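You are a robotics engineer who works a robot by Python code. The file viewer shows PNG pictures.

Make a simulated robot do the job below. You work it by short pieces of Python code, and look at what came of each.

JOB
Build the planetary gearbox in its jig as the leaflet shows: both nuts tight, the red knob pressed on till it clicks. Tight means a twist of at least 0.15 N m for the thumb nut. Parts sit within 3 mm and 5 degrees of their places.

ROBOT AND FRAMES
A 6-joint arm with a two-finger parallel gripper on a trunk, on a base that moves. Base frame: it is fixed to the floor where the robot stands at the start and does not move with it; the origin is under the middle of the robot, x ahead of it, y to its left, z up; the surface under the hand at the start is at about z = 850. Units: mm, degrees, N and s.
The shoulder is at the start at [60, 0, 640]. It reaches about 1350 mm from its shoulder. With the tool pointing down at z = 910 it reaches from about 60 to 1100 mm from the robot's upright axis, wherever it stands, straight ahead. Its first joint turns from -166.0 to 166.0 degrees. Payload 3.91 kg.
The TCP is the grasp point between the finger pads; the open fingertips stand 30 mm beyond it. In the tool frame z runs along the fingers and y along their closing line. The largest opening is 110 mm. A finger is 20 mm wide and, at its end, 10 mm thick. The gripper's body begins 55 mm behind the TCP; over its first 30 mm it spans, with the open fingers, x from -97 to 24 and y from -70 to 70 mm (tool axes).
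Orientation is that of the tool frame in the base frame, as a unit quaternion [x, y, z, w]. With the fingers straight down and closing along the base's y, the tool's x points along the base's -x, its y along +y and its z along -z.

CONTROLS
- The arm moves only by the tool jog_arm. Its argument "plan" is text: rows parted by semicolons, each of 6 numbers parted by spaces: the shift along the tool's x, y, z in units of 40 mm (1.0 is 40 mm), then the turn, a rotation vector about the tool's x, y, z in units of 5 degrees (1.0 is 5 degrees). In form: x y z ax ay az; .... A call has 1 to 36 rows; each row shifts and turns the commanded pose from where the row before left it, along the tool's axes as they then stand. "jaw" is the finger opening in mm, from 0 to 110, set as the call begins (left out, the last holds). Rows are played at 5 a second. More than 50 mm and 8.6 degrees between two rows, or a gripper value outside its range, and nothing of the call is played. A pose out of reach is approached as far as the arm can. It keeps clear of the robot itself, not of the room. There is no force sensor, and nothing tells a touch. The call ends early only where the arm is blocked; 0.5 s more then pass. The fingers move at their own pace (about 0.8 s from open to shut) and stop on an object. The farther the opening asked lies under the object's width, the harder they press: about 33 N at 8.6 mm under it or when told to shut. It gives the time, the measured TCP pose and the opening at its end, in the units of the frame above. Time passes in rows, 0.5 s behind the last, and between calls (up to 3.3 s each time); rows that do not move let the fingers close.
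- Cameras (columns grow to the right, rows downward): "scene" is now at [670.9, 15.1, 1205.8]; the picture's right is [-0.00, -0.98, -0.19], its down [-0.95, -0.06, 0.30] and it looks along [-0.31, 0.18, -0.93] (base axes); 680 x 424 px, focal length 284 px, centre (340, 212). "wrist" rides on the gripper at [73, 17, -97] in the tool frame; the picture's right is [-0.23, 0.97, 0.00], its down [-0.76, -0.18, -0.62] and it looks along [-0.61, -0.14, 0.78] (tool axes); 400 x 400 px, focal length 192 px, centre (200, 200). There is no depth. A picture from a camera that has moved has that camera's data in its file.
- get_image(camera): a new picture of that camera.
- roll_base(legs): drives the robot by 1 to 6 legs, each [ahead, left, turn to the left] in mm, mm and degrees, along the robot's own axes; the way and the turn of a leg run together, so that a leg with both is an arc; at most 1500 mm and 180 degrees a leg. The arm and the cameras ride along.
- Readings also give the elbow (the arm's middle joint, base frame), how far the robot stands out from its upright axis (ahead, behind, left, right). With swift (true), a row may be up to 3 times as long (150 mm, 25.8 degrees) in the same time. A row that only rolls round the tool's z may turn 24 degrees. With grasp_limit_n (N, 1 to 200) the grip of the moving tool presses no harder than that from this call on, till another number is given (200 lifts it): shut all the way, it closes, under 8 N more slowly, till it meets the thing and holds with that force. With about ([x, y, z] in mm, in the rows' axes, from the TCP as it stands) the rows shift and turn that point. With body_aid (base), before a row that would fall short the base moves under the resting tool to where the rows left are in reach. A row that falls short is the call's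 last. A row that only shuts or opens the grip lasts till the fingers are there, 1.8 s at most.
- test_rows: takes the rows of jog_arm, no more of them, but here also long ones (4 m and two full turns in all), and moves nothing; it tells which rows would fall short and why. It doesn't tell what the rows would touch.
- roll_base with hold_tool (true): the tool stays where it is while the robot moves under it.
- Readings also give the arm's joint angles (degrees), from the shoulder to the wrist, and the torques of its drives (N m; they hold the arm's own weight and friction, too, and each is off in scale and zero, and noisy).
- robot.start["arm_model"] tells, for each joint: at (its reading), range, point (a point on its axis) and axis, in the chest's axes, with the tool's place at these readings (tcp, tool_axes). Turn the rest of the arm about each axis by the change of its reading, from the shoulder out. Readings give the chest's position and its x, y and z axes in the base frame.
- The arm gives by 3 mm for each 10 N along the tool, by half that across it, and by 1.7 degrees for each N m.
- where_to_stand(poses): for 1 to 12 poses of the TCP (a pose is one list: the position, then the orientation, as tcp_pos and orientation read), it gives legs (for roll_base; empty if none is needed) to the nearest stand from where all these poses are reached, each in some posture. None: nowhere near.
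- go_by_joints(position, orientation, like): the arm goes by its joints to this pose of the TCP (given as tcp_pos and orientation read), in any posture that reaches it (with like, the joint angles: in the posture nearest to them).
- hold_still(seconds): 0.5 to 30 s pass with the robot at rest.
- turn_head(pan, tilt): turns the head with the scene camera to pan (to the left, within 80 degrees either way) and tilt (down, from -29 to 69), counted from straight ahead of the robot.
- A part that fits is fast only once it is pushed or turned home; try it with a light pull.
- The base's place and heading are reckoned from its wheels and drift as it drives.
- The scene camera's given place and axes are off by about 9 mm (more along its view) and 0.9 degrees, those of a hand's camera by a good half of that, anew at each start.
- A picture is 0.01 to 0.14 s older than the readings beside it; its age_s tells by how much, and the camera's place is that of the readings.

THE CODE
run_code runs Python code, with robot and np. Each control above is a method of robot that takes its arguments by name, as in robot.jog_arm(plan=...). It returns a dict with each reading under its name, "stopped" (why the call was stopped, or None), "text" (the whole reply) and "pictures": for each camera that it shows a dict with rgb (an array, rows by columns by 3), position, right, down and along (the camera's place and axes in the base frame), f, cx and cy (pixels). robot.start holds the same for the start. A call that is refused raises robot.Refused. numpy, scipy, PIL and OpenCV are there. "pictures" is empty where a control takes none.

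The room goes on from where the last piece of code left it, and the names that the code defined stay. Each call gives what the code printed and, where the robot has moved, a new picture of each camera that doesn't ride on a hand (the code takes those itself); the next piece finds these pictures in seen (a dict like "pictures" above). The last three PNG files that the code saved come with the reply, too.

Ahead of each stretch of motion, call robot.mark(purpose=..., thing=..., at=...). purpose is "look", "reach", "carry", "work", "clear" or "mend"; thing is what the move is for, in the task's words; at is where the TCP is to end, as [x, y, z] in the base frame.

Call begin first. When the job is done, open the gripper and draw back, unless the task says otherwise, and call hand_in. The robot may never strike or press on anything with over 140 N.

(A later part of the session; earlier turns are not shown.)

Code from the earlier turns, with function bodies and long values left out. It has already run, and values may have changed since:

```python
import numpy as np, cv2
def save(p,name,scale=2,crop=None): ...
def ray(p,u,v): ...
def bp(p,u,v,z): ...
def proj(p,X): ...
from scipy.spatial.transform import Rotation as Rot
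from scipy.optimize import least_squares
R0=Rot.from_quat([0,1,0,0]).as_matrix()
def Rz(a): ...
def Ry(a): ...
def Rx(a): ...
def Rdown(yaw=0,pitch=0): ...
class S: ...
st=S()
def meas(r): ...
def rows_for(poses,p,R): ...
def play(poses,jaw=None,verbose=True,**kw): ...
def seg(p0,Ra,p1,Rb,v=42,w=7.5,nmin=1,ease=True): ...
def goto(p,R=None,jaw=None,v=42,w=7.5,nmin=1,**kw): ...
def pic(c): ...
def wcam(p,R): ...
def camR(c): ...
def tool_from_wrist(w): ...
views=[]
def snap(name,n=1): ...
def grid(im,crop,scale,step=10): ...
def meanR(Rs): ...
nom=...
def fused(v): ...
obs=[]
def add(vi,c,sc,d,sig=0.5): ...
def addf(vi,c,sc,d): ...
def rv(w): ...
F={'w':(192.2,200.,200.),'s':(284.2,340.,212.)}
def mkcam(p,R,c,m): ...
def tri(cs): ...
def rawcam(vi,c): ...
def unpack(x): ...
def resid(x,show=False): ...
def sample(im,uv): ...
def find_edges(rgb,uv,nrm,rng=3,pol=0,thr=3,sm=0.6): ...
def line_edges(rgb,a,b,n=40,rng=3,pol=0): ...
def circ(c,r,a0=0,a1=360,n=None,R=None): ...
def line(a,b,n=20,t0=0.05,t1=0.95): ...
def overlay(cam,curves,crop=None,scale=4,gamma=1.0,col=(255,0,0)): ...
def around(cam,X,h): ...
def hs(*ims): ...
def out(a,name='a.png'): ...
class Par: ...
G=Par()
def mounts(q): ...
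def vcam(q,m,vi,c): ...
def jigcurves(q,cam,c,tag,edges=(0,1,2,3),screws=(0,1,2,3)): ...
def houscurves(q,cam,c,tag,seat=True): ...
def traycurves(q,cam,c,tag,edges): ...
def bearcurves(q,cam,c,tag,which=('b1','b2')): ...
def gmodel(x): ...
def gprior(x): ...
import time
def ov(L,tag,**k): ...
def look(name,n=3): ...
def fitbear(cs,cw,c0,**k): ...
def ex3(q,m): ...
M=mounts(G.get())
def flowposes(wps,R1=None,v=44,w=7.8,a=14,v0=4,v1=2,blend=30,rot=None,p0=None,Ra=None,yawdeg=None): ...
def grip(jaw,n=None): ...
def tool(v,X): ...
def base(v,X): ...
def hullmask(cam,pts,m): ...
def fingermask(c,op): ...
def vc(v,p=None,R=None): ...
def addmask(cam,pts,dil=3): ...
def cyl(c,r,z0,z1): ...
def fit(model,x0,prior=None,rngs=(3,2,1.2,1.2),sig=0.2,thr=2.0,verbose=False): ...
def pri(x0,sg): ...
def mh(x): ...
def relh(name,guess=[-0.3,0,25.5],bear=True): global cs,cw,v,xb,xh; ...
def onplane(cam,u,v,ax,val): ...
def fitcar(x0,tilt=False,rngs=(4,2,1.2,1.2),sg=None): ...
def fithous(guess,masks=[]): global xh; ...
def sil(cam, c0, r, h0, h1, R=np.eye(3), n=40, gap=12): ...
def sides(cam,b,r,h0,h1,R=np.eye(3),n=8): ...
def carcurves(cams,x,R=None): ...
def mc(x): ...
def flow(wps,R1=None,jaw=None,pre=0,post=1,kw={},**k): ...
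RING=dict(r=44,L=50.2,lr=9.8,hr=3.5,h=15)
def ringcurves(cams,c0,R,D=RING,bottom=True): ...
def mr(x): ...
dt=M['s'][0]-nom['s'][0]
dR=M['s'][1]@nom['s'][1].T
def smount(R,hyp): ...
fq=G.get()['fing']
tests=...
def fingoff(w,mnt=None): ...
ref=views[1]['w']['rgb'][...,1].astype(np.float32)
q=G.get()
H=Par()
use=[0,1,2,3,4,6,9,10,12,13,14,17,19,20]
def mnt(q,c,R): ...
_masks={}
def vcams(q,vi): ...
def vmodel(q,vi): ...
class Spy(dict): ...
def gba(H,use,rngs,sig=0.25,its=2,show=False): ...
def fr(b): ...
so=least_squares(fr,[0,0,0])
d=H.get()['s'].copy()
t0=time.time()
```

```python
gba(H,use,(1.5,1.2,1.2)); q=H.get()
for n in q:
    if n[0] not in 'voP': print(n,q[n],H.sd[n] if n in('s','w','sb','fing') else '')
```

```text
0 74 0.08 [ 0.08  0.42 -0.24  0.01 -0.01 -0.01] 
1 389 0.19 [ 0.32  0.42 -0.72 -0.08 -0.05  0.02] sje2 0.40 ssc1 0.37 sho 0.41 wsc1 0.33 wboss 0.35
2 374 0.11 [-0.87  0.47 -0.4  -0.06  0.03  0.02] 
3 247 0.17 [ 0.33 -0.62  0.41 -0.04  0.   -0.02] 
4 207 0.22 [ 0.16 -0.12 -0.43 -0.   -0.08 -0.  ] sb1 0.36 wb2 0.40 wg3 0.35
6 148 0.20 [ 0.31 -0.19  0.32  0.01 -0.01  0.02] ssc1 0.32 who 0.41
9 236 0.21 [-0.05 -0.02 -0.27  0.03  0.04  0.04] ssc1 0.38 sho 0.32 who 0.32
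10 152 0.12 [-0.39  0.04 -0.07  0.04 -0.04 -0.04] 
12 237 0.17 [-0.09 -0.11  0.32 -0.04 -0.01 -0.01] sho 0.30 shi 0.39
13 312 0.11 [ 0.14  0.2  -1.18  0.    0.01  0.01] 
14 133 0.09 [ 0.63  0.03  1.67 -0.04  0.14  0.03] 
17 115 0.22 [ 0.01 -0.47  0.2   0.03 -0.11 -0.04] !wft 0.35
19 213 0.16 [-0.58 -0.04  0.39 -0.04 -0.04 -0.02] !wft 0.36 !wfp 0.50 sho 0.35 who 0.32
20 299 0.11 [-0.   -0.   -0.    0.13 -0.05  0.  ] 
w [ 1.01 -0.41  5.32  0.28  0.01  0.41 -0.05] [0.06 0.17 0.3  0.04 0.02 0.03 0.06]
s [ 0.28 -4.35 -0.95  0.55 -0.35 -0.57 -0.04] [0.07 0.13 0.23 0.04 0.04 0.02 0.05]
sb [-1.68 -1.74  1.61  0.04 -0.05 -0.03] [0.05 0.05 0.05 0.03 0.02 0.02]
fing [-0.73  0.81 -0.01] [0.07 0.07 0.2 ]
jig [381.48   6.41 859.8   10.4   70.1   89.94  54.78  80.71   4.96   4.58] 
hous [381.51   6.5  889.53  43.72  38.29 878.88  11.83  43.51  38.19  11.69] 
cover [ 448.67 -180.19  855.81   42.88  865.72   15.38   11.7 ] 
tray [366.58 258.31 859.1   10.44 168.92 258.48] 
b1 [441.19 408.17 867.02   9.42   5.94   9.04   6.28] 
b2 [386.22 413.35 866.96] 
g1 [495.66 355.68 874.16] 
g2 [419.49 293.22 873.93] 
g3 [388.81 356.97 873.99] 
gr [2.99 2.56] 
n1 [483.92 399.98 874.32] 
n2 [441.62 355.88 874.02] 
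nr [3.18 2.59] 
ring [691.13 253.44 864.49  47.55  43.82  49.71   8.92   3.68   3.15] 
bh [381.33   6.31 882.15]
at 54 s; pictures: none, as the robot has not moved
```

```python
Q=H.get(); M={c:mnt(Q,c,R0) for c in 'sw'}
def vc(v,p=None,R=None):
    p=v['p'] if p is None else p; R=v['R'] if R is None else R; o=[]
    for c in 'sw':
        cam=mkcam(p,R,c,mnt(Q,c,R)); cam['rgb']=v[c]['rgb']
        keep=M[c]; M[c]=mnt(Q,c,R); cam['mask']=fingermask(c,v['open']); M[c]=keep; o.append(cam)
    return tuple(o)
v=views[20]; cs,cw=vc(v)
RING.update(r=43.82,L=49.71,lr=8.95,hr=3.68)
def fitring(x0,tilt=False,rngs=(3,1.5,1.2),thr=1.2):
    def mk(x):
        R=rv([x[4],x[5],0])@Rz(x[3]); return ringcurves([cs],x[:3],R)+ringcurves([cw],x[:3],R,dict(RING,hr=3.15))
    x0=np.r_[x0[:4],0,0] if len(x0)!=6 else np.array(x0)
    x=fit(mk,x0,pri(np.r_[x0[:4],0,0],[9,9,9,9]+[3 if tilt else .02]*2),rngs=rngs,verbose=True,thr=thr); fitring.cur=[c[1] for c in mk(x)][:6]
    print('ring',x,'in tool',tool(v,x[:3])); return x
xr=fitring(Q['ring'][:4],True)
d=cs['position']-xr[:3]; a=np.degrees(np.arctan2(d[1],d[0]))
hh=fit(lambda x:[(cs,circ(xr[:3]-[0,0,x[0]],43.82,a-10,a+25,20),0,'b')],[14],rngs=(3,1.5),verbose=True); print('height',hh)
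out(hs(overlay(cs,fitring.cur,(170,120,400,320),scale=4.5),overlay(cw,fitring.cur,(165,50,290,190),scale=6)),'a.png')
tp=st.p+(xr[:3]-v['p'])+[0,0,30-10.5]; print(tp)
robot.mark(purpose='reach',thing='ring gear',at=tp.tolist())
r=flow([[tp[0],tp[1],915],tp],jaw=102,v=22,a=8,blend=15); print(r['stands out'])
v,cs,cw=look('ringpre')
xr=fitring(xr[:4],False)
out(hs(overlay(cs,fitring.cur,(60,100,620,424),scale=2),overlay(cw,fitring.cur,(90,70,310,250),scale=3.5)),'b.png')
```

```text
o:36/36 0.08 | o:36/36 0.08 | lug0:12/16 0.29 | hole0:9/10 0.07 | lug1:7/10 0.38 | hole1:14/14 0.14 | o:36/36 0.09 | o:36/36 0.14 | lug0:11/16 0.19 | hole0:15/16 0.21 | lug1:16/16 0.05 | hole1:16/16 0.18
ring [691.06 253.25 864.47  47.56  -0.19   0.07] in tool [ 6.23 26.15 81.43]
b:20/20 0.05
height [13.62]
[690.83 253.62 883.08]
t 55.7 cmd [690.83 253.62 883.08] meas [690.  252.  884.7] err [-0.83 -1.62  1.62] rot [ 0.25 -0.07 -0.19] open 102.0 stopped None
[756.0, 305.0, 354.0, 305.0]
view 21 ringpre
fused [690.61 252.42 884.72] -cmd [-0.22 -1.2   1.64] [ 0.27 -0.08 -0.14]
o:15/16 0.15 | o:27/30 0.16 | lug0:3/3 0.26 | hole0:4/5 0.39 | lug1:10/16 0.27 | hole1:8/13 0.31 | o:31/36 0.31 | o:33/36 0.18 | lug0:1/7 0.61 | hole0:8/14 0.45 | lug1:16/16 0.12 | hole1:13/16 0.16
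ring [691.8  253.87 864.48  47.65   0.01  -0.01] in tool [ 1.27  1.25 20.26]
at 56 s; pictures: scene, a.png, b.png
```

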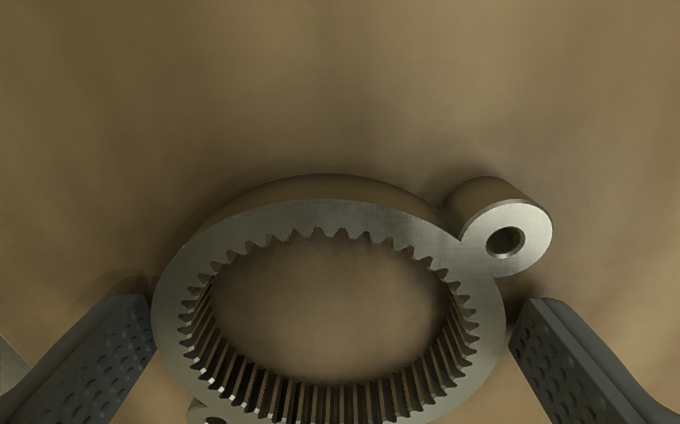

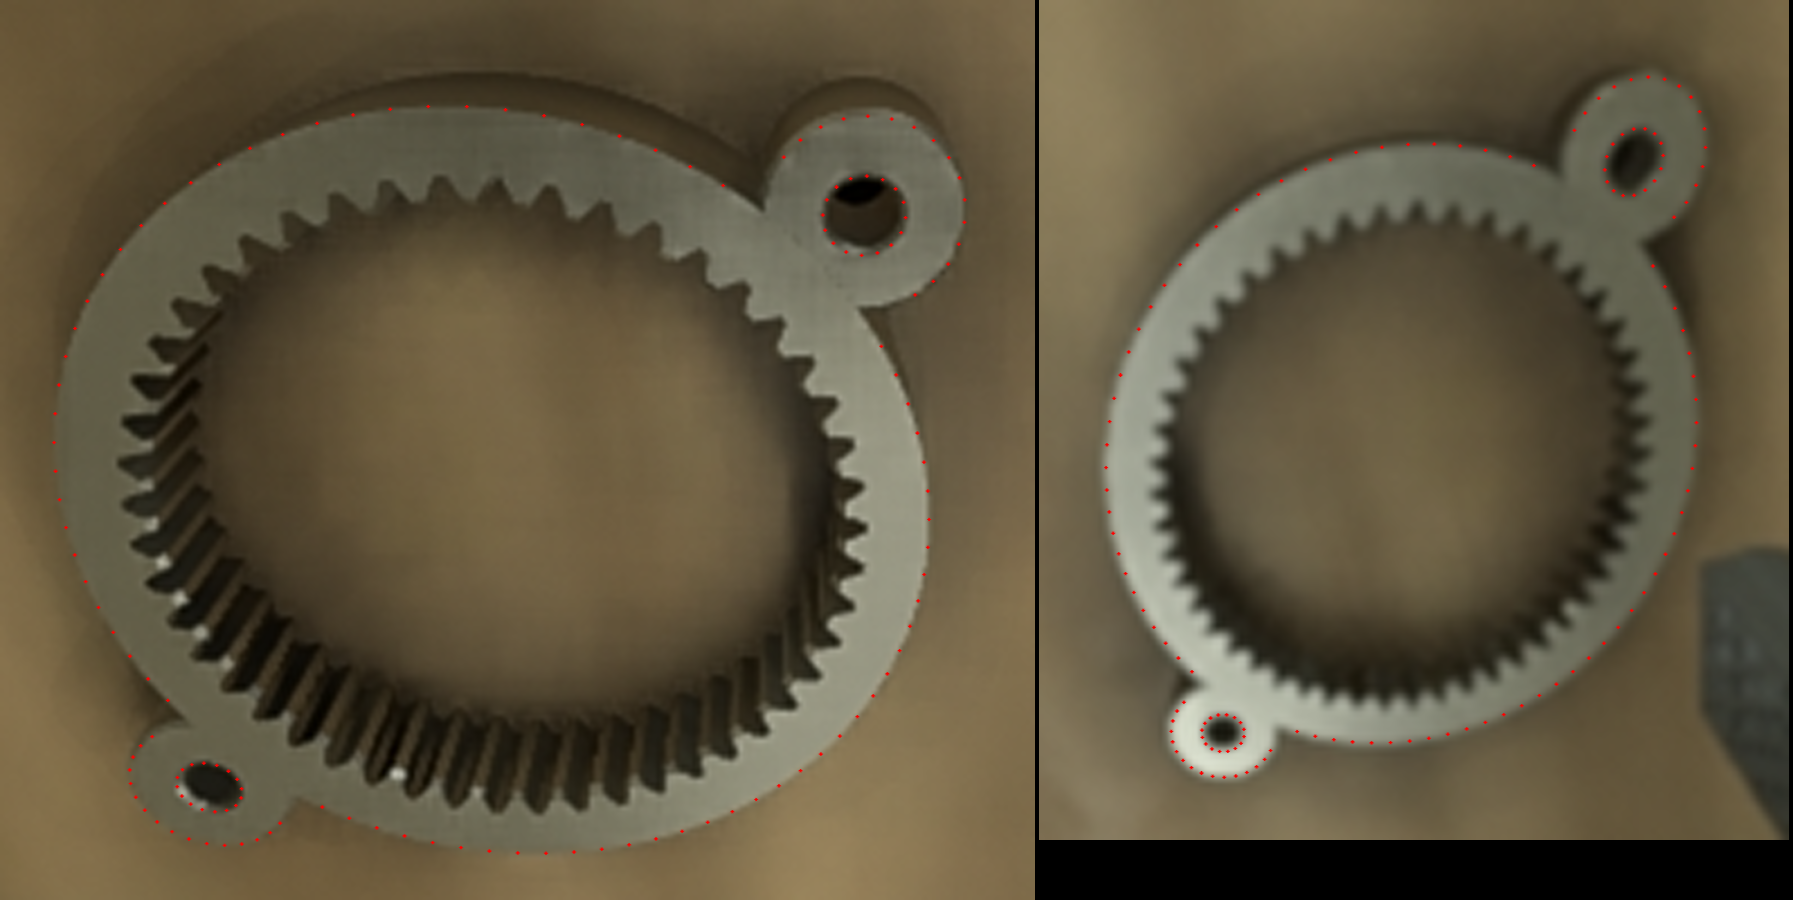

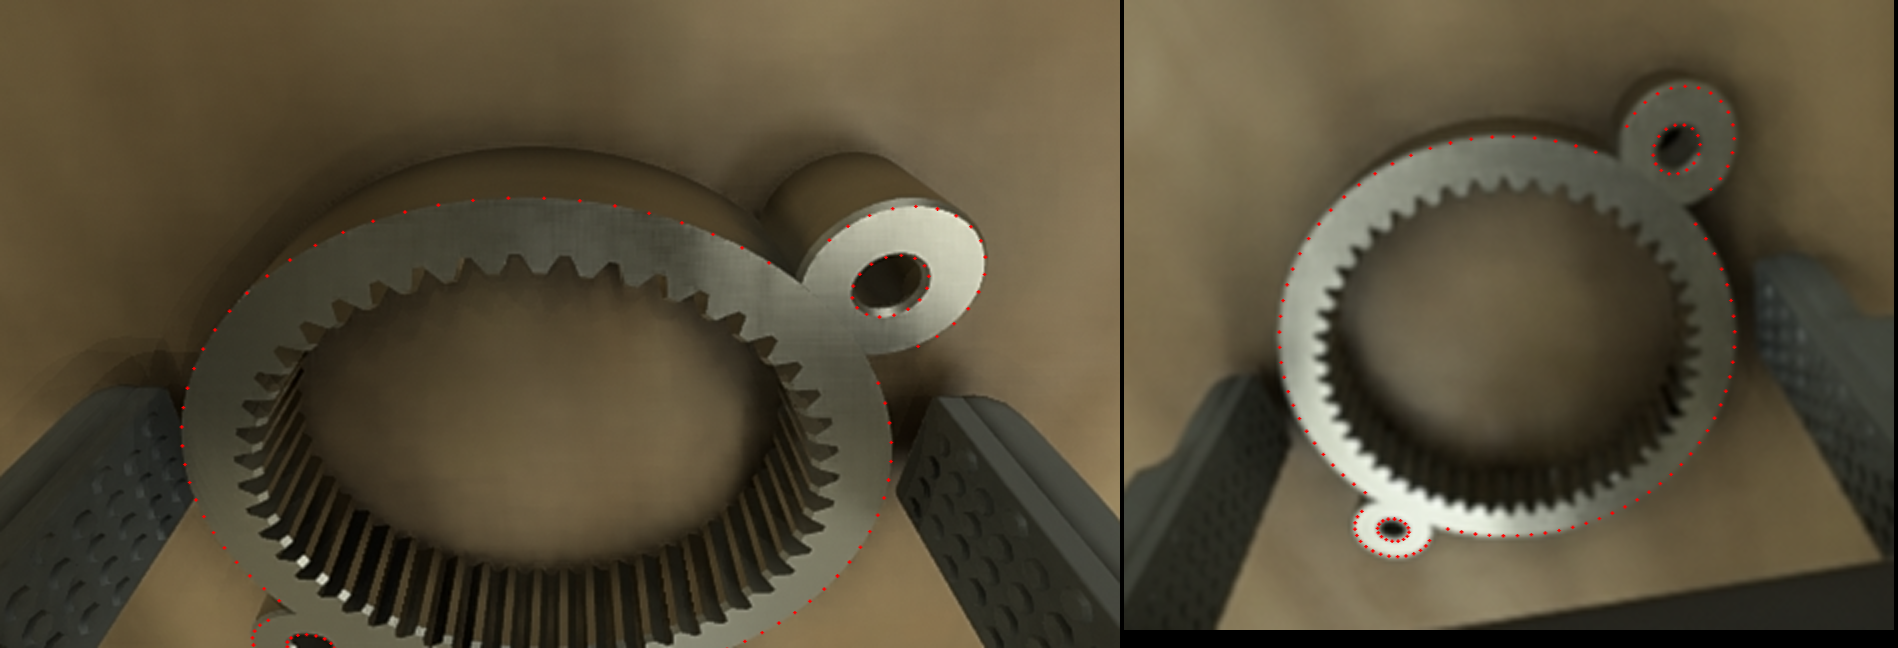

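```python
tp=st.p+st.R@[1.25,1.25,1.3]
robot.mark(purpose='reach',thing='ring gear',at=tp.tolist())
play([(tp,st.R)]*4,jaw=0)
v,cs,cw=look('ringheld')
xr=fitring(np.r_[base(v,[0,0,19]),xr[3]],False,rngs=(5,3,1.5));xr=fitring(xr,True,rngs=(1.5,1.2))
out(hs(overlay(cs,fitring.cur,(60,100,620,424),scale=2),overlay(cw,fitring.cur,(90,70,310,250),scale=3.5)),'b.png')
# studs from the views over the jig
def studcurves(cam,b,r=2.95,h=(4,18)): return sides(cam,b,r,h[0],h[1],n=10)
cc=[vcams(Q,vi)[:2] for vi in(1,6,9,12,17,19)]
def ms(x):
    L=[]
    for s_,w_ in cc:
        for k in(0,1):
            b=np.r_[x[2*k:2*k+2],889.5]
            L+=[(s_,cu,0,'s%d'%k) for cu in studcurves(s_,b,x[4])]+[(c_,circ(b,x[5],180*k+100.4-100,180*k+100.4+100,14),0,'l%d'%k) for c_ in(s_,w_)]
    return L
xs=fit(ms,[372.4,55.5,390.4,-42.5,2.95,9.2],rngs=(3,1.5,1.2),thr=1.2); print(xs,np.linalg.norm(xs[:2]-xs[2:4]),np.degrees(np.arctan2(xs[1]-xs[3],xs[0]-xs[2])),(xs[:2]+xs[2:4])/2,Q['hous'][:2])
L=ms(xs); out(overlay(cc[3][0],[l[1] for l in L if l[0] is cc[3][0]],(180,140,540,400),scale=4),'a.png')
for vi,(u1,v1),(u2,v2) in((12,(514/2.5,945/2.5),(535/3.5,697/3.5)),(12,(1238/2.5,657/2.5),(888/3.5,380/3.5))):
    s_,w_=vcams(Q,vi)[:2]; print(bp(s_,u1,v1,923),bp(w_,u2,v2,923))
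```

```text
t 56.8 cmd [691.99 254.95 881.78] meas [692.  254.8 884.8] err [ 0.01 -0.15  3.02] rot [ 0.08  0.08 -0.19] open 87.5 stopped None
view 22 ringheld
fused [692.08 254.7  884.31] -cmd [ 0.1  -0.25  2.53] [ 0.15 -0.   -0.13]
o:8/8 0.15 | o:26/27 0.11 | lug0:1/2 0.45 | hole0:0/3 0.70 | lug1:15/16 0.22 | hole1:7/16 0.55 | o:27/28 0.28 | o:27/28 0.24 | lug0:2/15 1.20 | hole0:12/16 0.43 | lug1:16/16 0.11 | hole1:14/16 0.16
ring [692.03 255.95 864.58  47.75   0.01  -0.01] in tool [ 1.2   0.02 19.73]
o:8/8 0.10 | o:26/26 0.10 | lug0:2/3 0.40 | hole0:0/3 0.85 | lug1:15/16 0.20 | hole1:7/12 0.47 | o:27/28 0.29 | o:27/28 0.26 | lug0:2/6 0.66 | hole0:9/14 0.46 | lug1:16/16 0.12 | hole1:16/16 0.16
ring [692.02 255.95 864.58  47.71   0.06  -0.03] in tool [ 1.2   0.02 19.73]
[372.37  55.46 390.45 -42.63   2.84   9.17] 99.74282908844141 100.44525363691604 [381.41   6.42] [381.51   6.5 ]
[371.85  56.07 923.  ] [391.06 -43.26 923.  ]
[390.39 -42.6  923.  ] [371.88  54.72 923.  ]
at 57 s; pictures: scene, b.png, a.png
```

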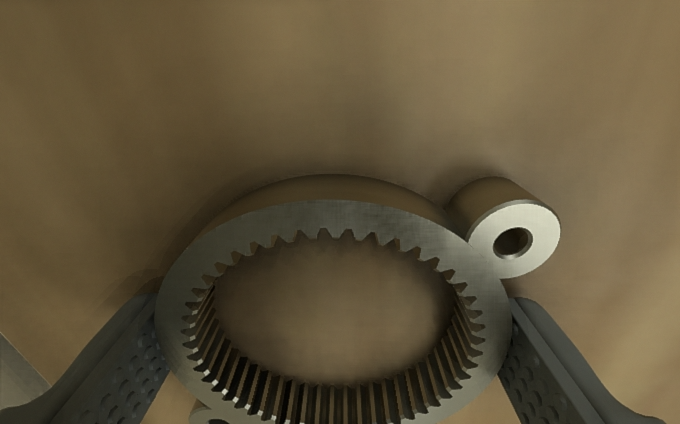

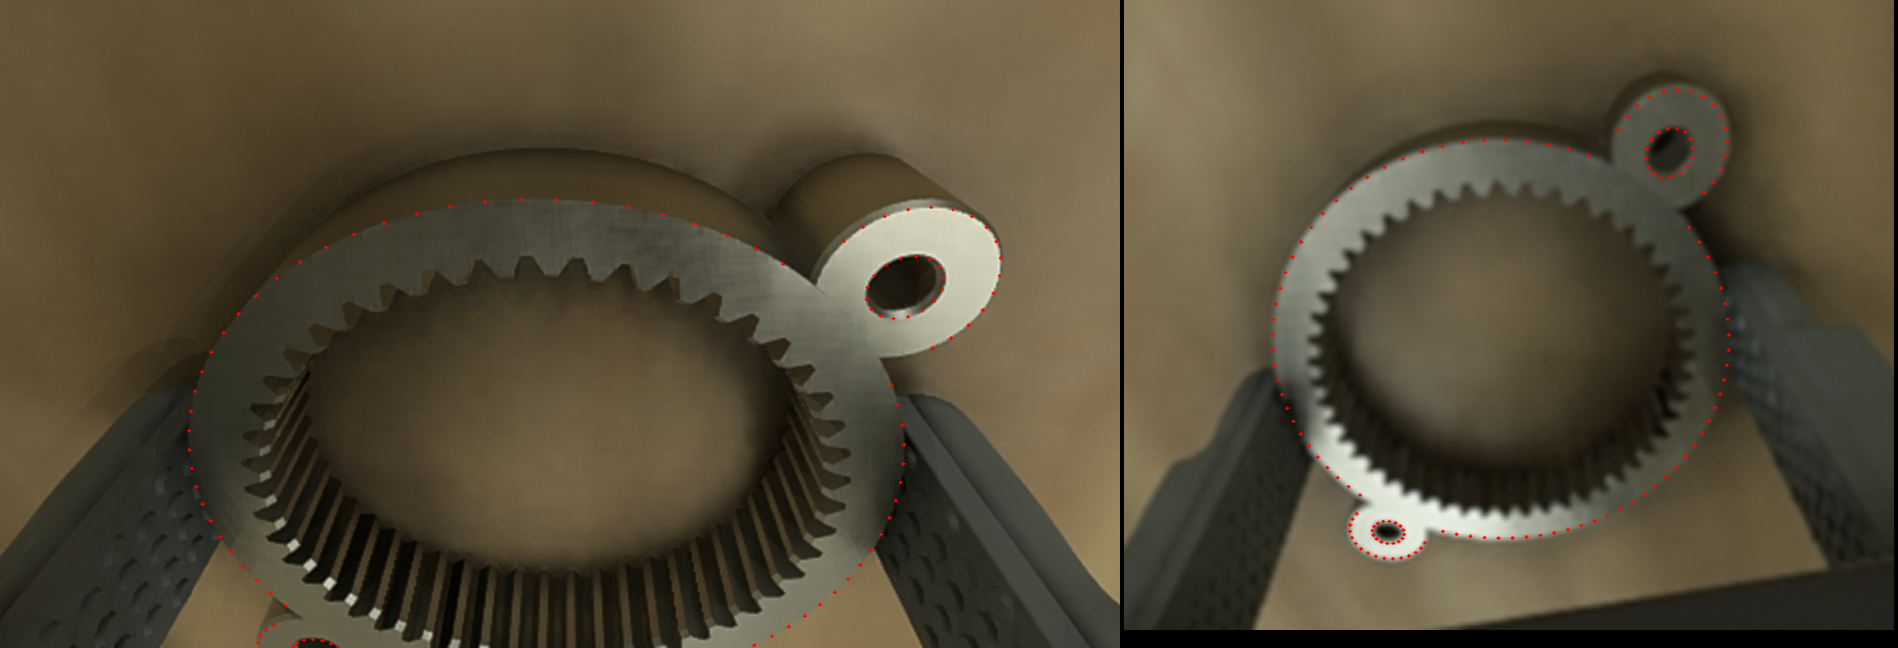

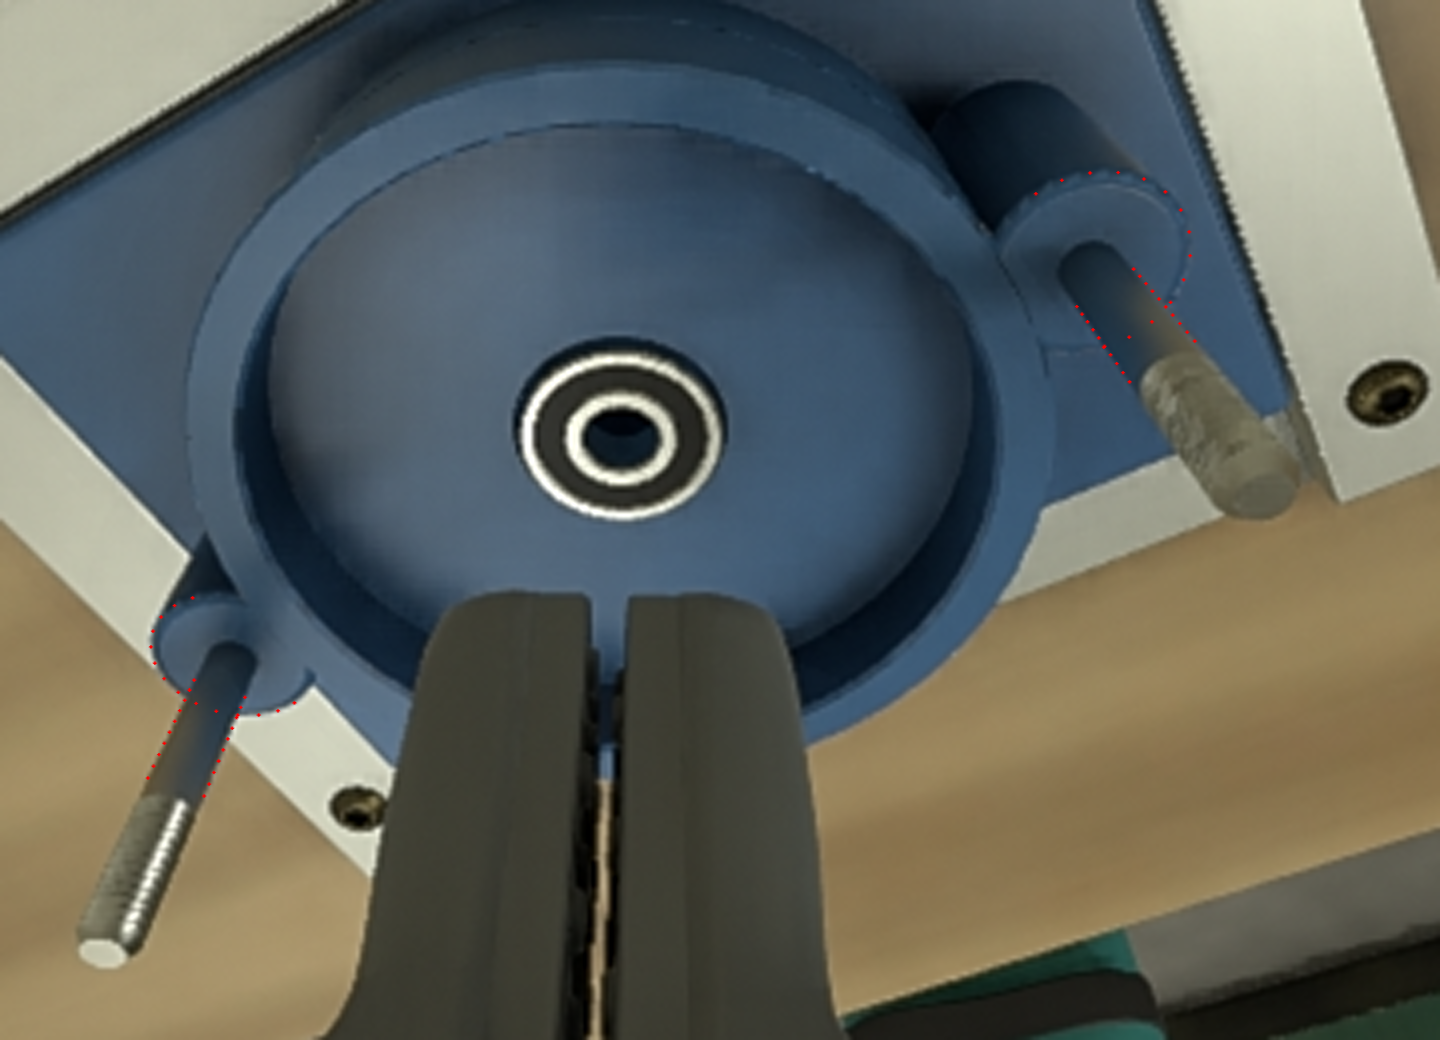

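```python
R1=Rdown(-33.4); off=R1@[1.2,0,0]
tp=np.array([381.7-off[0],6.2-off[1],960.])
robot.mark(purpose='carry',thing='ring gear',at=[tp[0],tp[1],923])
flow([[st.p[0]-3,st.p[1]-2,975],[tp[0],tp[1],985],tp],R1,blend=[60,22],a=8,v0=3,rot=(60,30))
v,cs,cw=look('ringover')
xr=fitring(np.r_[base(v,[1.2,0,19.7]),100.45],False,rngs=(4,3,1.5));xr=fitring(xr,True,rngs=(1.5,1.2))
cur=[circ([381.5,6.5,889.5],43.7,n=90),circ([372.37,55.46,923],2.9,n=16),circ([390.45,-42.63,923],2.9,n=16)]
out(overlay(cs,fitring.cur+cur,scale=2.5,gamma=0.7),'a.png'); out(overlay(cw,fitring.cur+cur,(80,50,320,250),scale=5,gamma=0.7),'b.png')
```

```text
t 60.8 cmd [382.7    5.54 960.  ] meas [382.5   4.1 962.4] err [-0.2  -1.44  2.4 ] rot [ 0.08 -0.14  0.05] open 87.5 stopped None
view 23 ringover
fused [382.68   4.59 961.61] -cmd [-0.02 -0.95  1.61] [ 0.1  -0.16  0.09]
o:9/9 0.12 | o:21/27 0.26 | lug0:3/4 0.17 | hole0:6/7 0.31 | lug1:8/15 0.44 | hole1:6/12 0.51 | o:27/27 0.15 | o:28/28 0.21 | lug0:6/15 0.55 | hole0:4/16 0.65 | lug1:12/16 0.15 | hole1:13/16 0.19
ring [381.77   5.31 941.81 100.45  -0.01  -0.05] in tool [ 1.19  0.04 19.8 ]
o:9/9 0.10 | o:24/26 0.33 | lug0:3/4 0.24 | hole0:5/7 0.35 | lug1:9/14 0.26 | hole1:6/11 0.44 | o:27/28 0.13 | o:28/28 0.12 | lug0:6/10 0.47 | hole0:6/15 0.63 | lug1:12/16 0.19 | hole1:13/16 0.18
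ring [381.77   5.29 941.84 100.52  -0.04  -0.18] in tool [ 1.18  0.03 19.77]
at 61 s; pictures: scene, a.png, b.png
```

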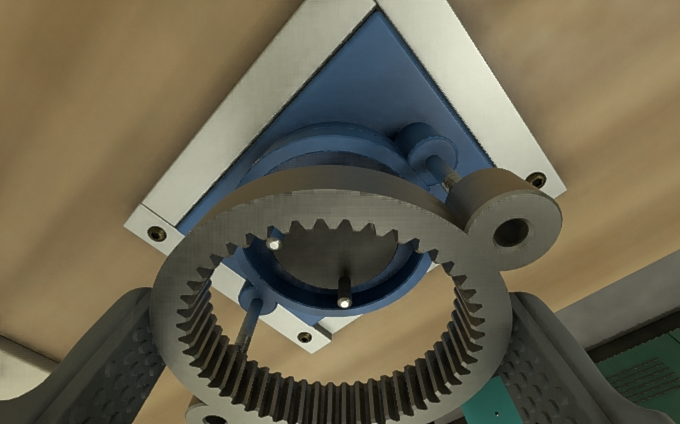

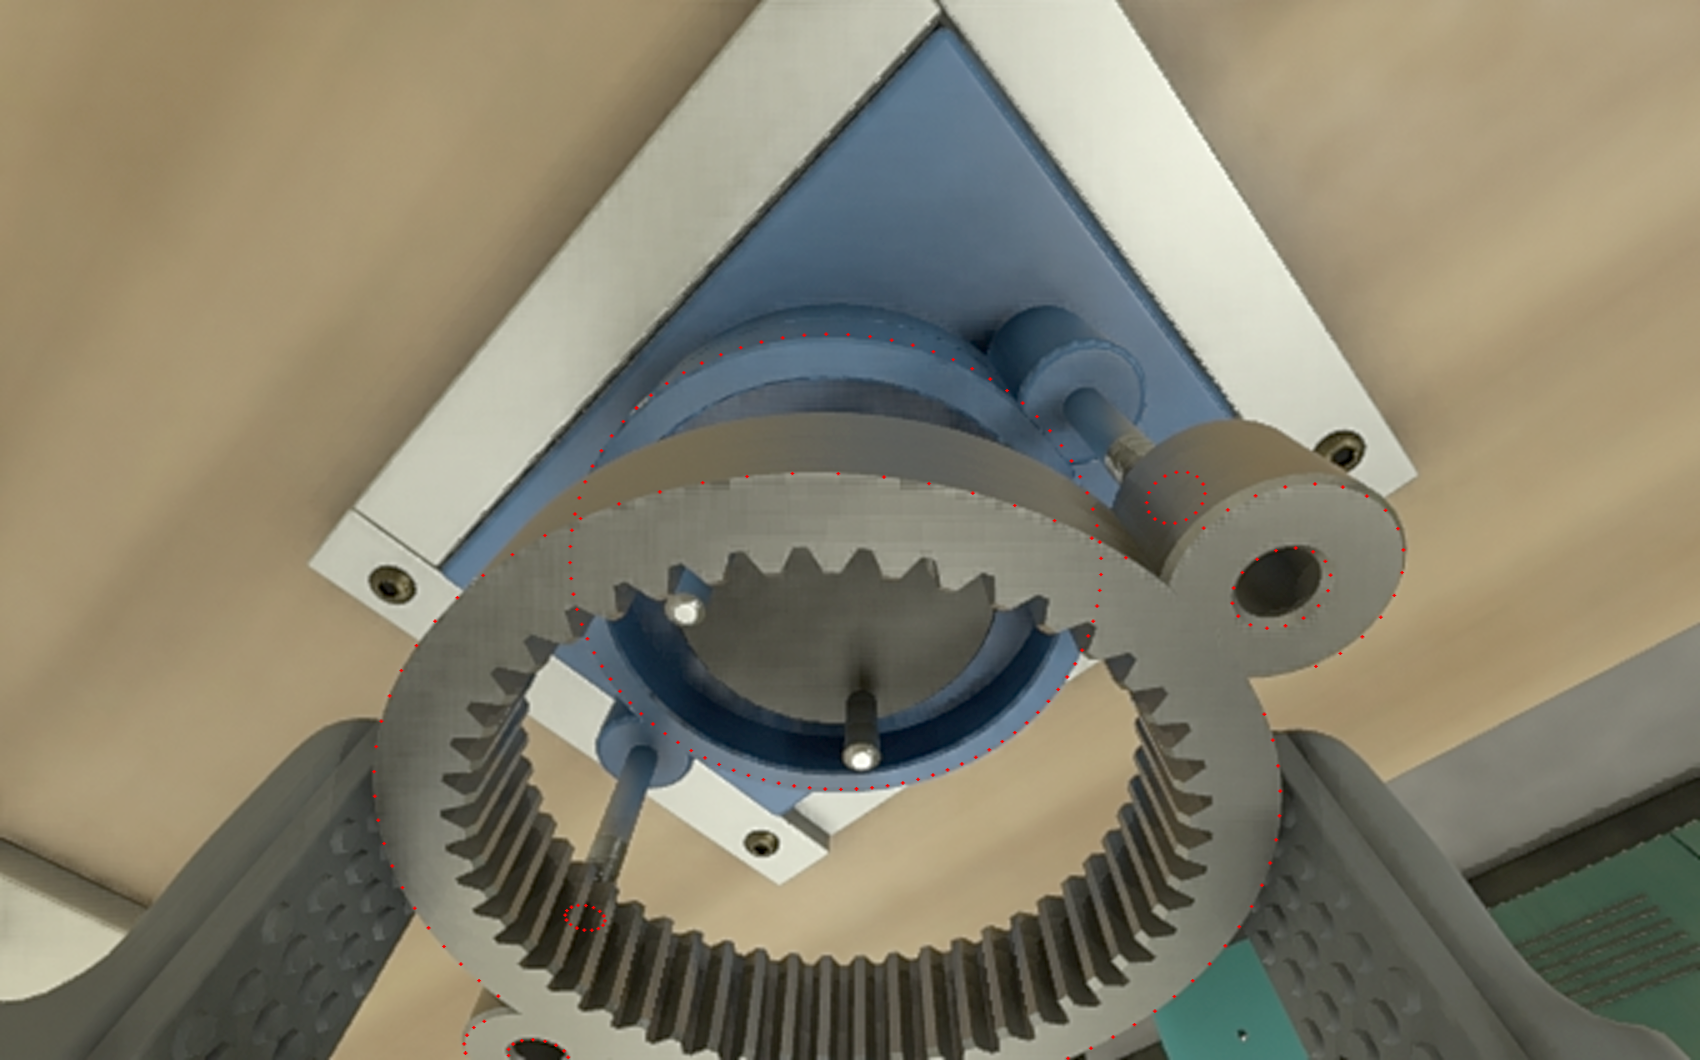

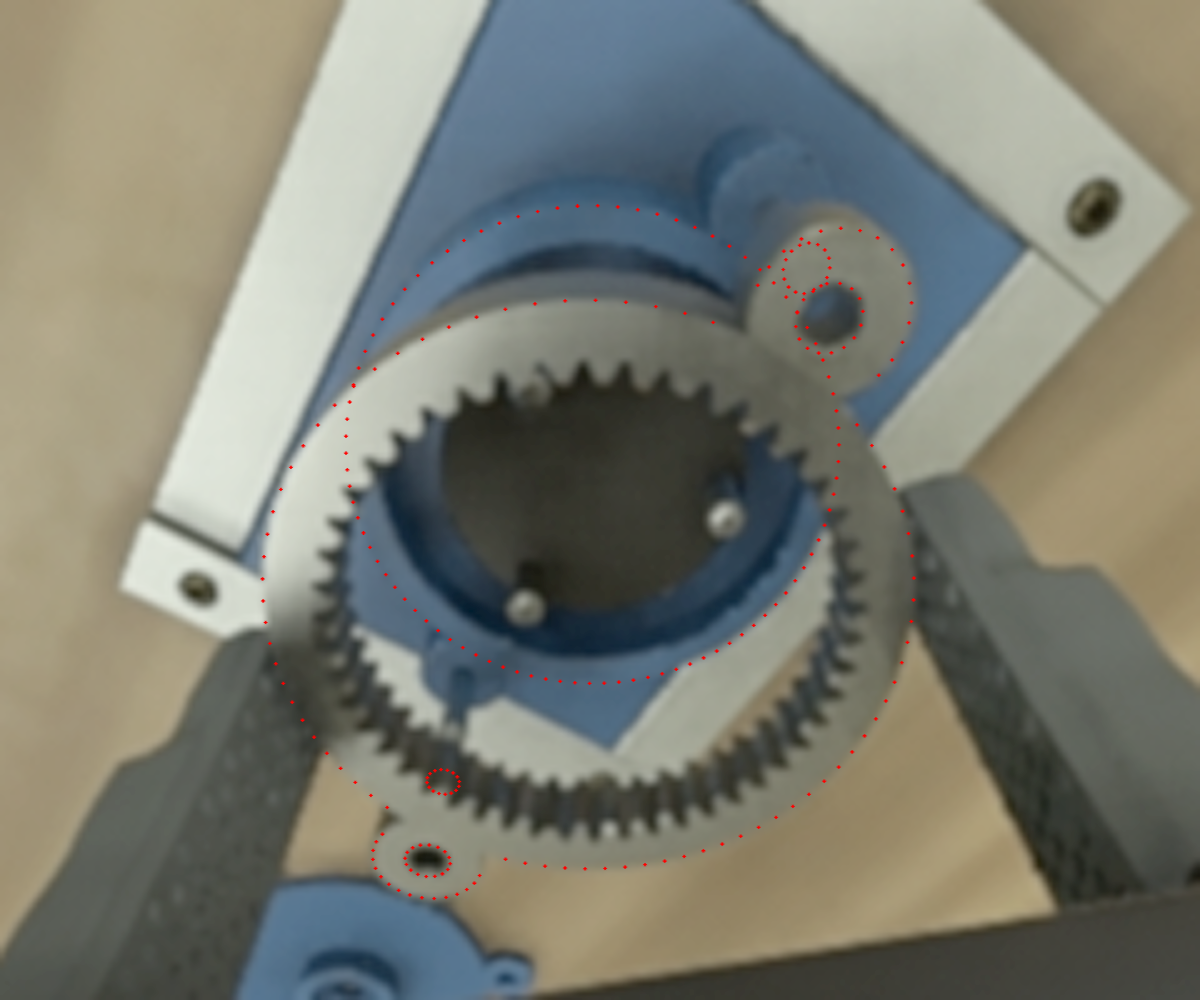

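```python
def ringmask(cam,x,h=14):
    m=np.zeros(cam['rgb'].shape[:2],np.uint8); R=Rz(x[3])
    for a in range(0,360,10):
        hullmask(cam,[x[:3]+[r*np.cos(np.radians(b)),r*np.sin(np.radians(b)),z] for r in(34,44) for b in(a,a+10) for z in(0,-h)],m)
    for k in(1,-1): hullmask(cam,cyl(x[:3]+R@[k*49.8,0,0],9.7,x[2],x[2]-h),m)
    cam['mask']=cam['mask']|(cv2.dilate(m,np.ones((5,5),np.uint8))>0)
def housmodel(x,cams,rim=True,studs=(4,18)):
    L=[]; R=Rz(x[3]); h=Q['hous']
    for cam in cams:
        rr=h[[3,4]] if cam['f']>250 else h[[7,8]]
        if rim: L+=[(cam,circ(x[:3],rr[0],a0,a0+150,30,R),0,'ho') for a0 in(15,195)]+[(cam,circ(x[:3],rr[1],n=72),0,'hi')]
        for k in(0,1):
            b=x[:3]+R@Rz(180*k)@[49.87,0,0]
            if rim: L.append((cam,circ(b,9.17,180*k-100,180*k+100,16,R),0,'lug%d'%k))
            if cam['f']>250: L+=[(cam,cu,0,'st%d'%k) for cu in sides(cam,b,2.84,*studs,n=12)]
    return L
def fithous2(x0=[381.45,6.45,889.5,100.45],**k):
    x=fit(lambda x:housmodel(x,(cs,cw),**k),x0,pri(x0,[5,5,5,0.3]),rngs=(4,2,1.2,1.2),thr=1.2,verbose=True); print('housing',x,'in tool',tool(v,x[:3])); return x
def jigoff():
    # where the jig seems to be in this view, minus where it is in the map
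    def mk(x):
        q=dict(jig=np.r_[Q['jig'][:3]+x[:3],Q['jig'][3]+x[3],Q['jig'][4:]]); return jigcurves(q,cs,'s','s',edges=())+jigcurves(q,cw,'w','w',edges=())
    x=fit(mk,[0,0,0,0],pri([0,0,0,0],[3,3,3,.3]),rngs=(4,2,1.2),verbose=True); print('jig off',x); return x
for c in(cs,cw): ringmask(c,xr)
xh=fithous2(); jo=jigoff(); print(xr[:4]-xh)
L=housmodel(xh,(cs,cw)); out(hs(overlay(cs,[l[1] for l in L if l[0] is cs],(210,100,490,370),scale=4,gamma=.7),overlay(cw,[l[1] for l in L if l[0] is cw],(140,65,260,210),scale=6,gamma=.7)),'a.png')
```

```text
ho:17/19 0.25 | ho:12/14 0.18 | hi:19/25 0.39 | lug0:14/15 0.15 | st0:12/12 0.14 | st0:12/12 0.13 | lug1:8/13 0.42 | st1:11/11 0.07 | st1:9/12 0.24 | ho:9/19 0.53 | ho:15/17 0.15 | hi:42/43 0.19 | lug0:7/9 0.19 | lug1:9/9 0.28
housing [381.25   6.95 889.75 100.43] in tool [ 2.59  0.98 71.87]
ssc0:12/12 0.20 | ssc1:0/0 -1.00 | ssc2:6/6 0.11 | ssc3:12/12 0.20 | wsc0:12/12 0.09 | wsc1:0/0 -1.00 | wsc2:12/12 0.22 | wsc3:2/2 0.27
jig off [-0.25  0.61  0.26 -0.06]
[ 0.52 -1.65 52.09  0.09]
at 61 s; pictures: a.png
```

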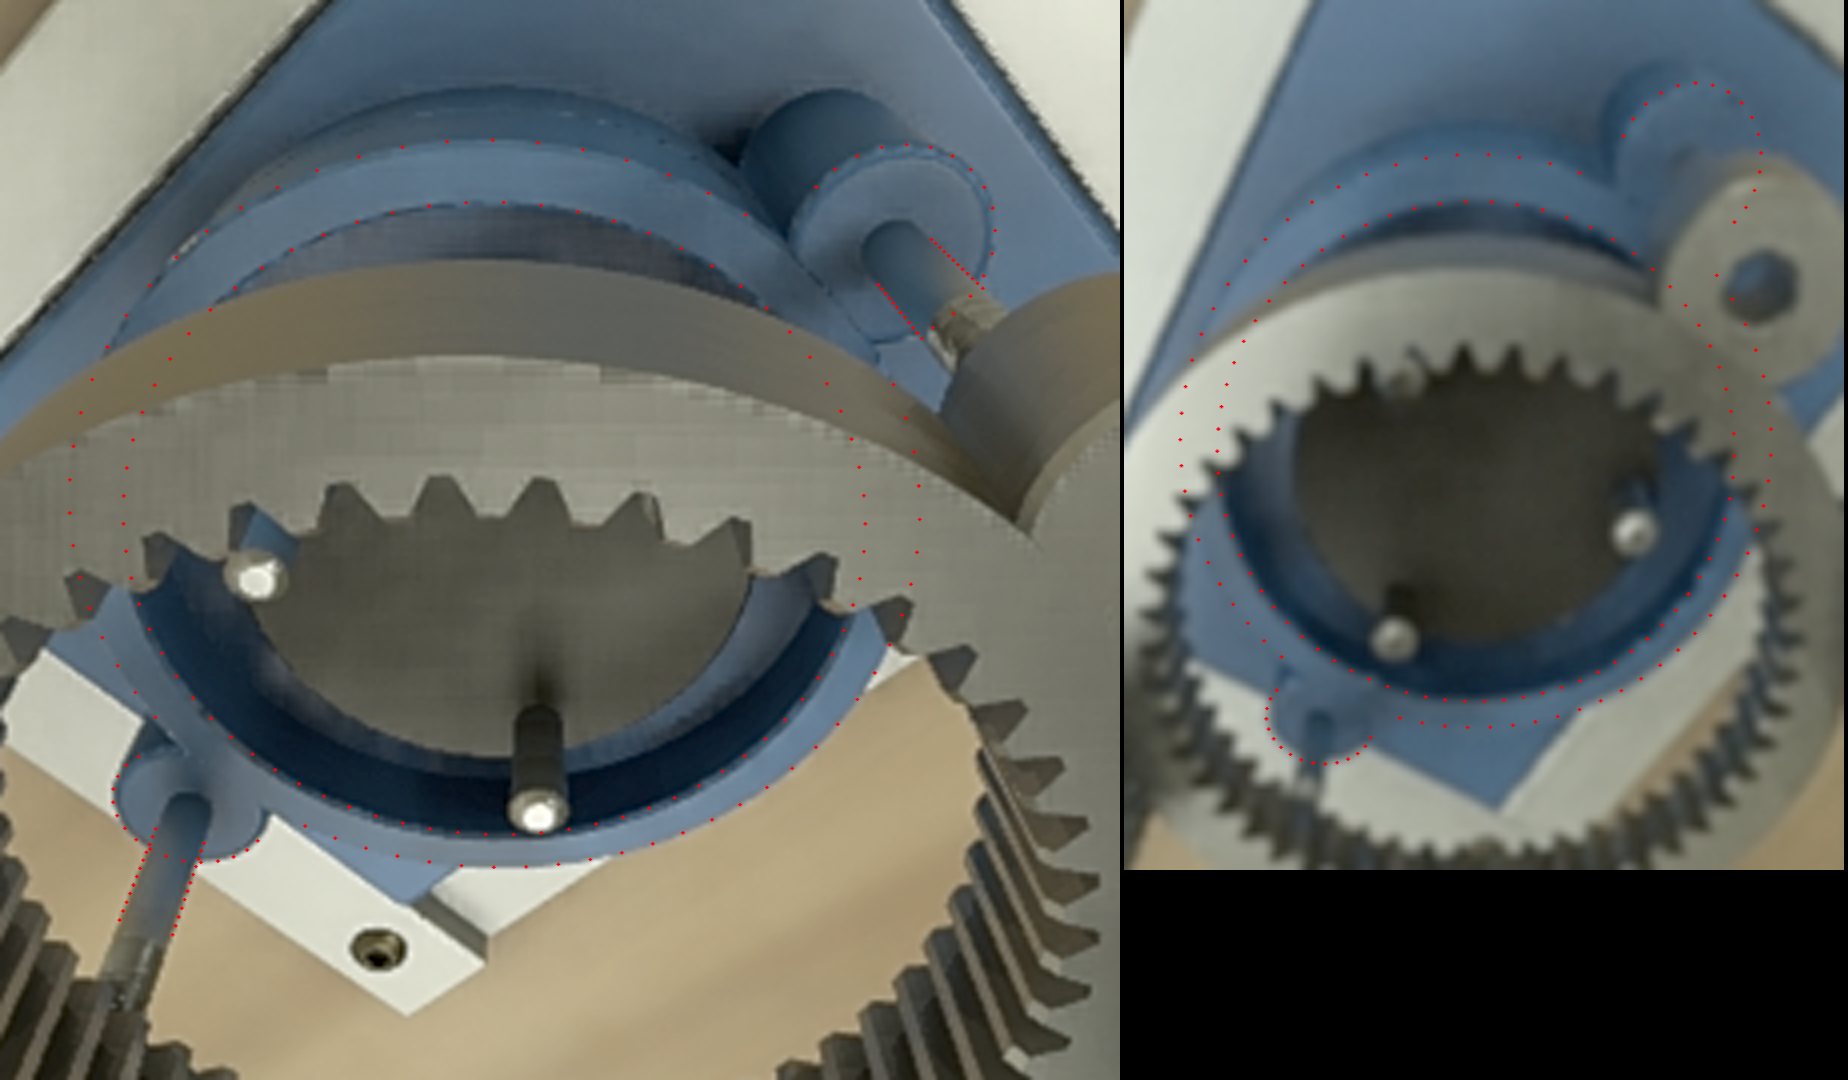

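```python
def ringstep(name):
    global v,cs,cw,xr,xh
    v,cs,cw=look(name); print(st.last['joint torques'])
    xr=fitring(np.r_[base(v,[1.2,0,19.8]),100.45],True,rngs=(3,1.5,1.2))
    for c in(cs,cw): ringmask(c,xr)
    xh=fithous2(); jigoff(); print('ring-housing',xr[:4]-xh)
    L=housmodel(xh,(cs,cw)); out(hs(overlay(cs,fitring.cur+[l[1] for l in L if l[0] is cs],(120,80,600,424),scale=2.3,gamma=.7),overlay(cw,fitring.cur+[l[1] for l in L if l[0] is cw],(110,65,290,240),scale=4,gamma=.7)),'a.png')
tp=st.p+[-0.5,1.65,-3.5]
robot.mark(purpose='carry',thing='ring gear',at=[tp[0],tp[1],923])
flow([tp],v=2.5,a=2,v0=2,v1=1.5)
ringstep('ring2')
```

```text
t 61.7 cmd [382.2    7.19 956.5 ] meas [380.9   6.2 956.3] err [-1.3  -0.99 -0.2 ] rot [ 0.08 -0.14  0.05] open 87.5 stopped None
view 24 ring2
fused [381.68   6.89 956.98] -cmd [-0.52 -0.3   0.48] [ 0.06 -0.16  0.06]
[-2.07, 1.18, -0.74, -22.98, 0.35, -0.26, -0.23]
o:9/9 0.07 | o:20/26 0.34 | lug0:4/4 0.18 | hole0:6/7 0.29 | lug1:10/15 0.33 | hole1:6/11 0.44 | o:27/27 0.15 | o:27/27 0.14 | lug0:5/10 0.48 | hole0:6/15 0.57 | lug1:13/15 0.25 | hole1:13/16 0.16
ring [380.77   7.59 937.2  100.51  -0.13  -0.17] in tool [ 1.18  0.04 19.78]
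ho:18/19 0.21 | ho:14/16 0.13 | hi:21/29 0.42 | lug0:13/14 0.16 | st0:12/12 0.27 | st0:12/12 0.09 | lug1:10/13 0.27 | st1:9/9 0.22 | st1:7/10 0.26 | ho:7/14 0.49 | ho:13/14 0.12 | hi:34/34 0.15 | lug0:6/7 0.26 | lug1:3/4 0.26
housing [380.83   6.67 889.09 100.4 ] in tool [ 0.7  -0.81 67.89]
ssc0:12/12 0.22 | ssc1:0/0 -1.00 | ssc2:7/7 0.16 | ssc3:12/12 0.18 | wsc0:12/12 0.10 | wsc1:0/0 -1.00 | wsc2:12/12 0.26 | wsc3:4/4 0.16
jig off [-0.65  0.27 -0.43 -0.06]
ring-housing [-0.06  0.92 48.11  0.12]
at 62 s; pictures: scene, a.png
```

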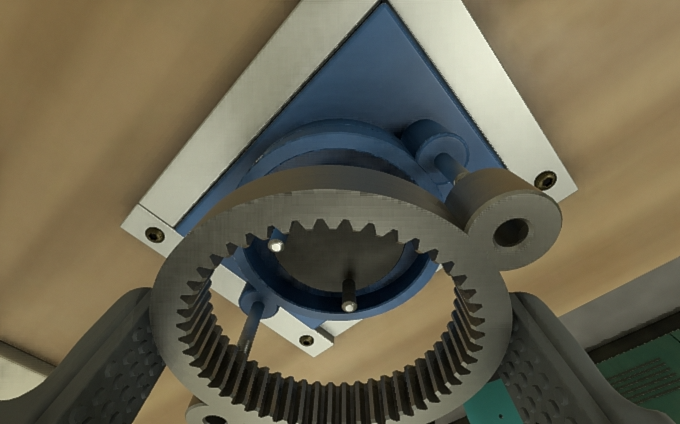

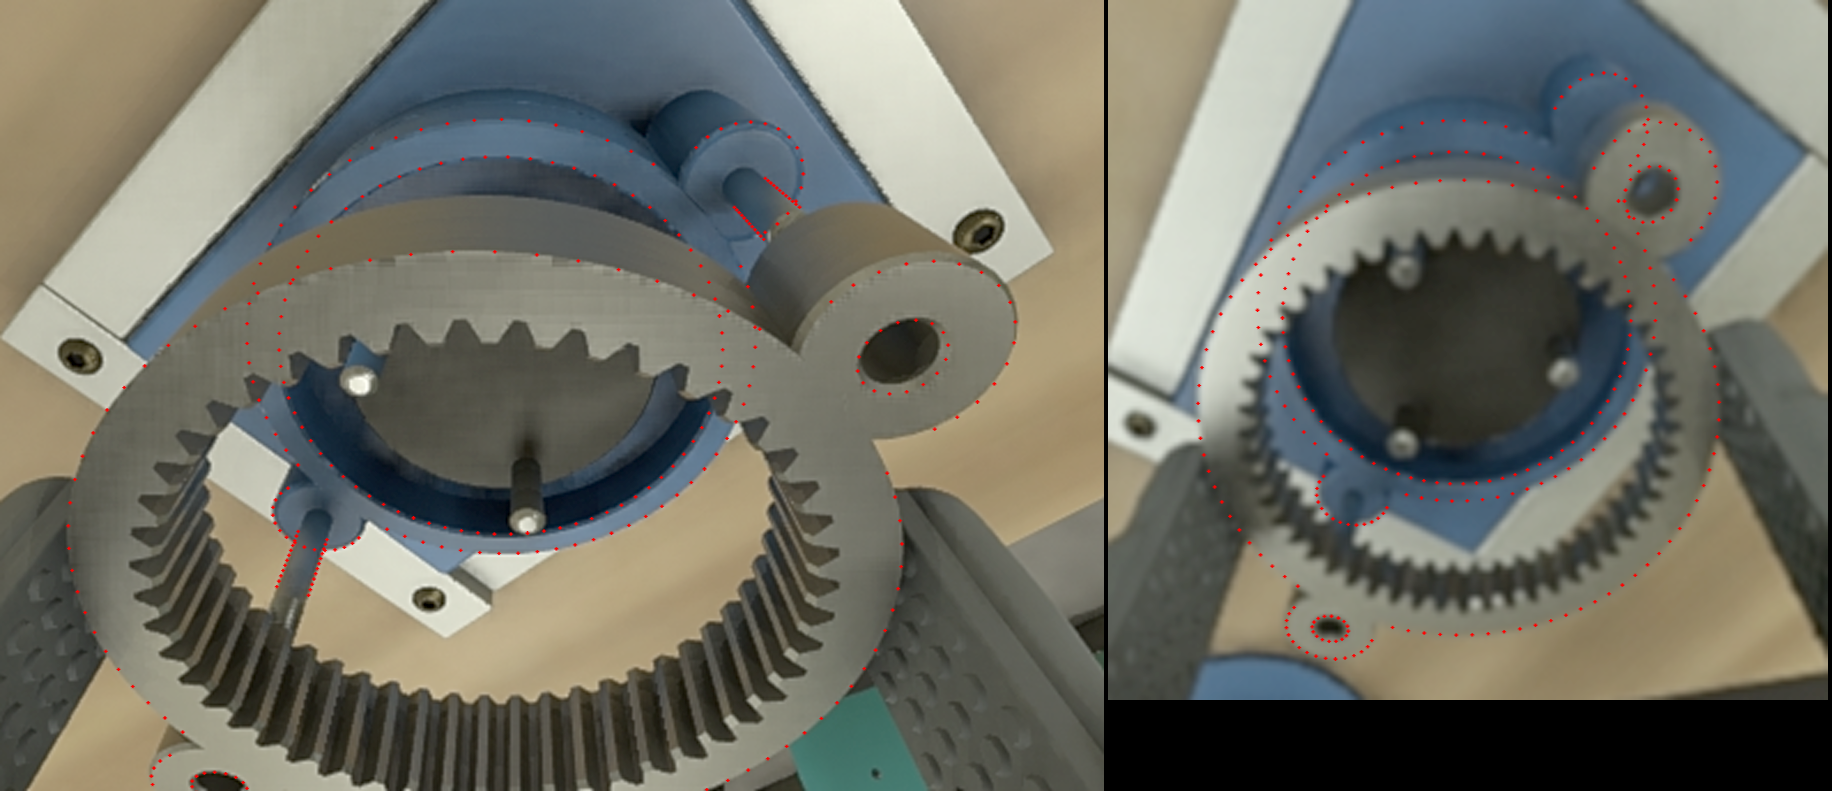

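```python
d=np.array([0.05,-0.7,0]); p0=st.p.copy()
play([(p0+d,st.R)]+[(p0+d-[0,0,z],st.R) for z in(1.5,3.5,6,8,8)])
ringstep('ring3')
```

```text
t 63.0 cmd [382.25   6.49 948.5 ] meas [383.1   5.9 949. ] err [ 0.85 -0.59  0.5 ] rot [ 0.08 -0.14  0.05] open 87.5 stopped None
view 25 ring3
fused [383.08   6.24 949.09] -cmd [ 0.82 -0.25  0.59] [ 0.03 -0.1   0.11]
[-2.97, 2.52, 0.3, -22.98, 0.02, -0.3, -0.22]
o:9/9 0.05 | o:18/25 0.36 | lug0:4/4 0.13 | hole0:6/7 0.24 | lug1:8/14 0.38 | hole1:7/9 0.41 | o:28/28 0.14 | o:26/28 0.16 | lug0:6/10 0.44 | hole0:7/14 0.56 | lug1:11/15 0.30 | hole1:13/16 0.11
ring [382.13   6.92 929.29 100.52  -0.13  -0.12] in tool [ 1.19  0.02 19.79]
ho:18/21 0.31 | ho:14/18 0.13 | hi:12/23 0.46 | lug0:12/13 0.20 | st0:6/6 0.18 | st0:8/8 0.08 | lug1:9/11 0.21 | st1:3/3 0.34 | st1:3/3 0.35 | ho:1/13 0.75 | ho:12/12 0.06 | hi:30/33 0.17 | lug0:5/6 0.26 | lug1:1/1 0.02
housing [381.81   6.48 888.57 100.41] in tool [ 1.26 -0.58 60.51]
ssc0:12/12 0.22 | ssc1:0/0 -1.00 | ssc2:7/7 0.20 | ssc3:12/12 0.24 | wsc0:12/12 0.09 | wsc1:0/0 -1.00 | wsc2:12/12 0.17 | wsc3:2/2 0.07
jig off [ 0.35  0.11 -0.98 -0.  ]
ring-housing [ 0.32  0.44 40.72  0.12]
at 63 s; pictures: scene, a.png
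```

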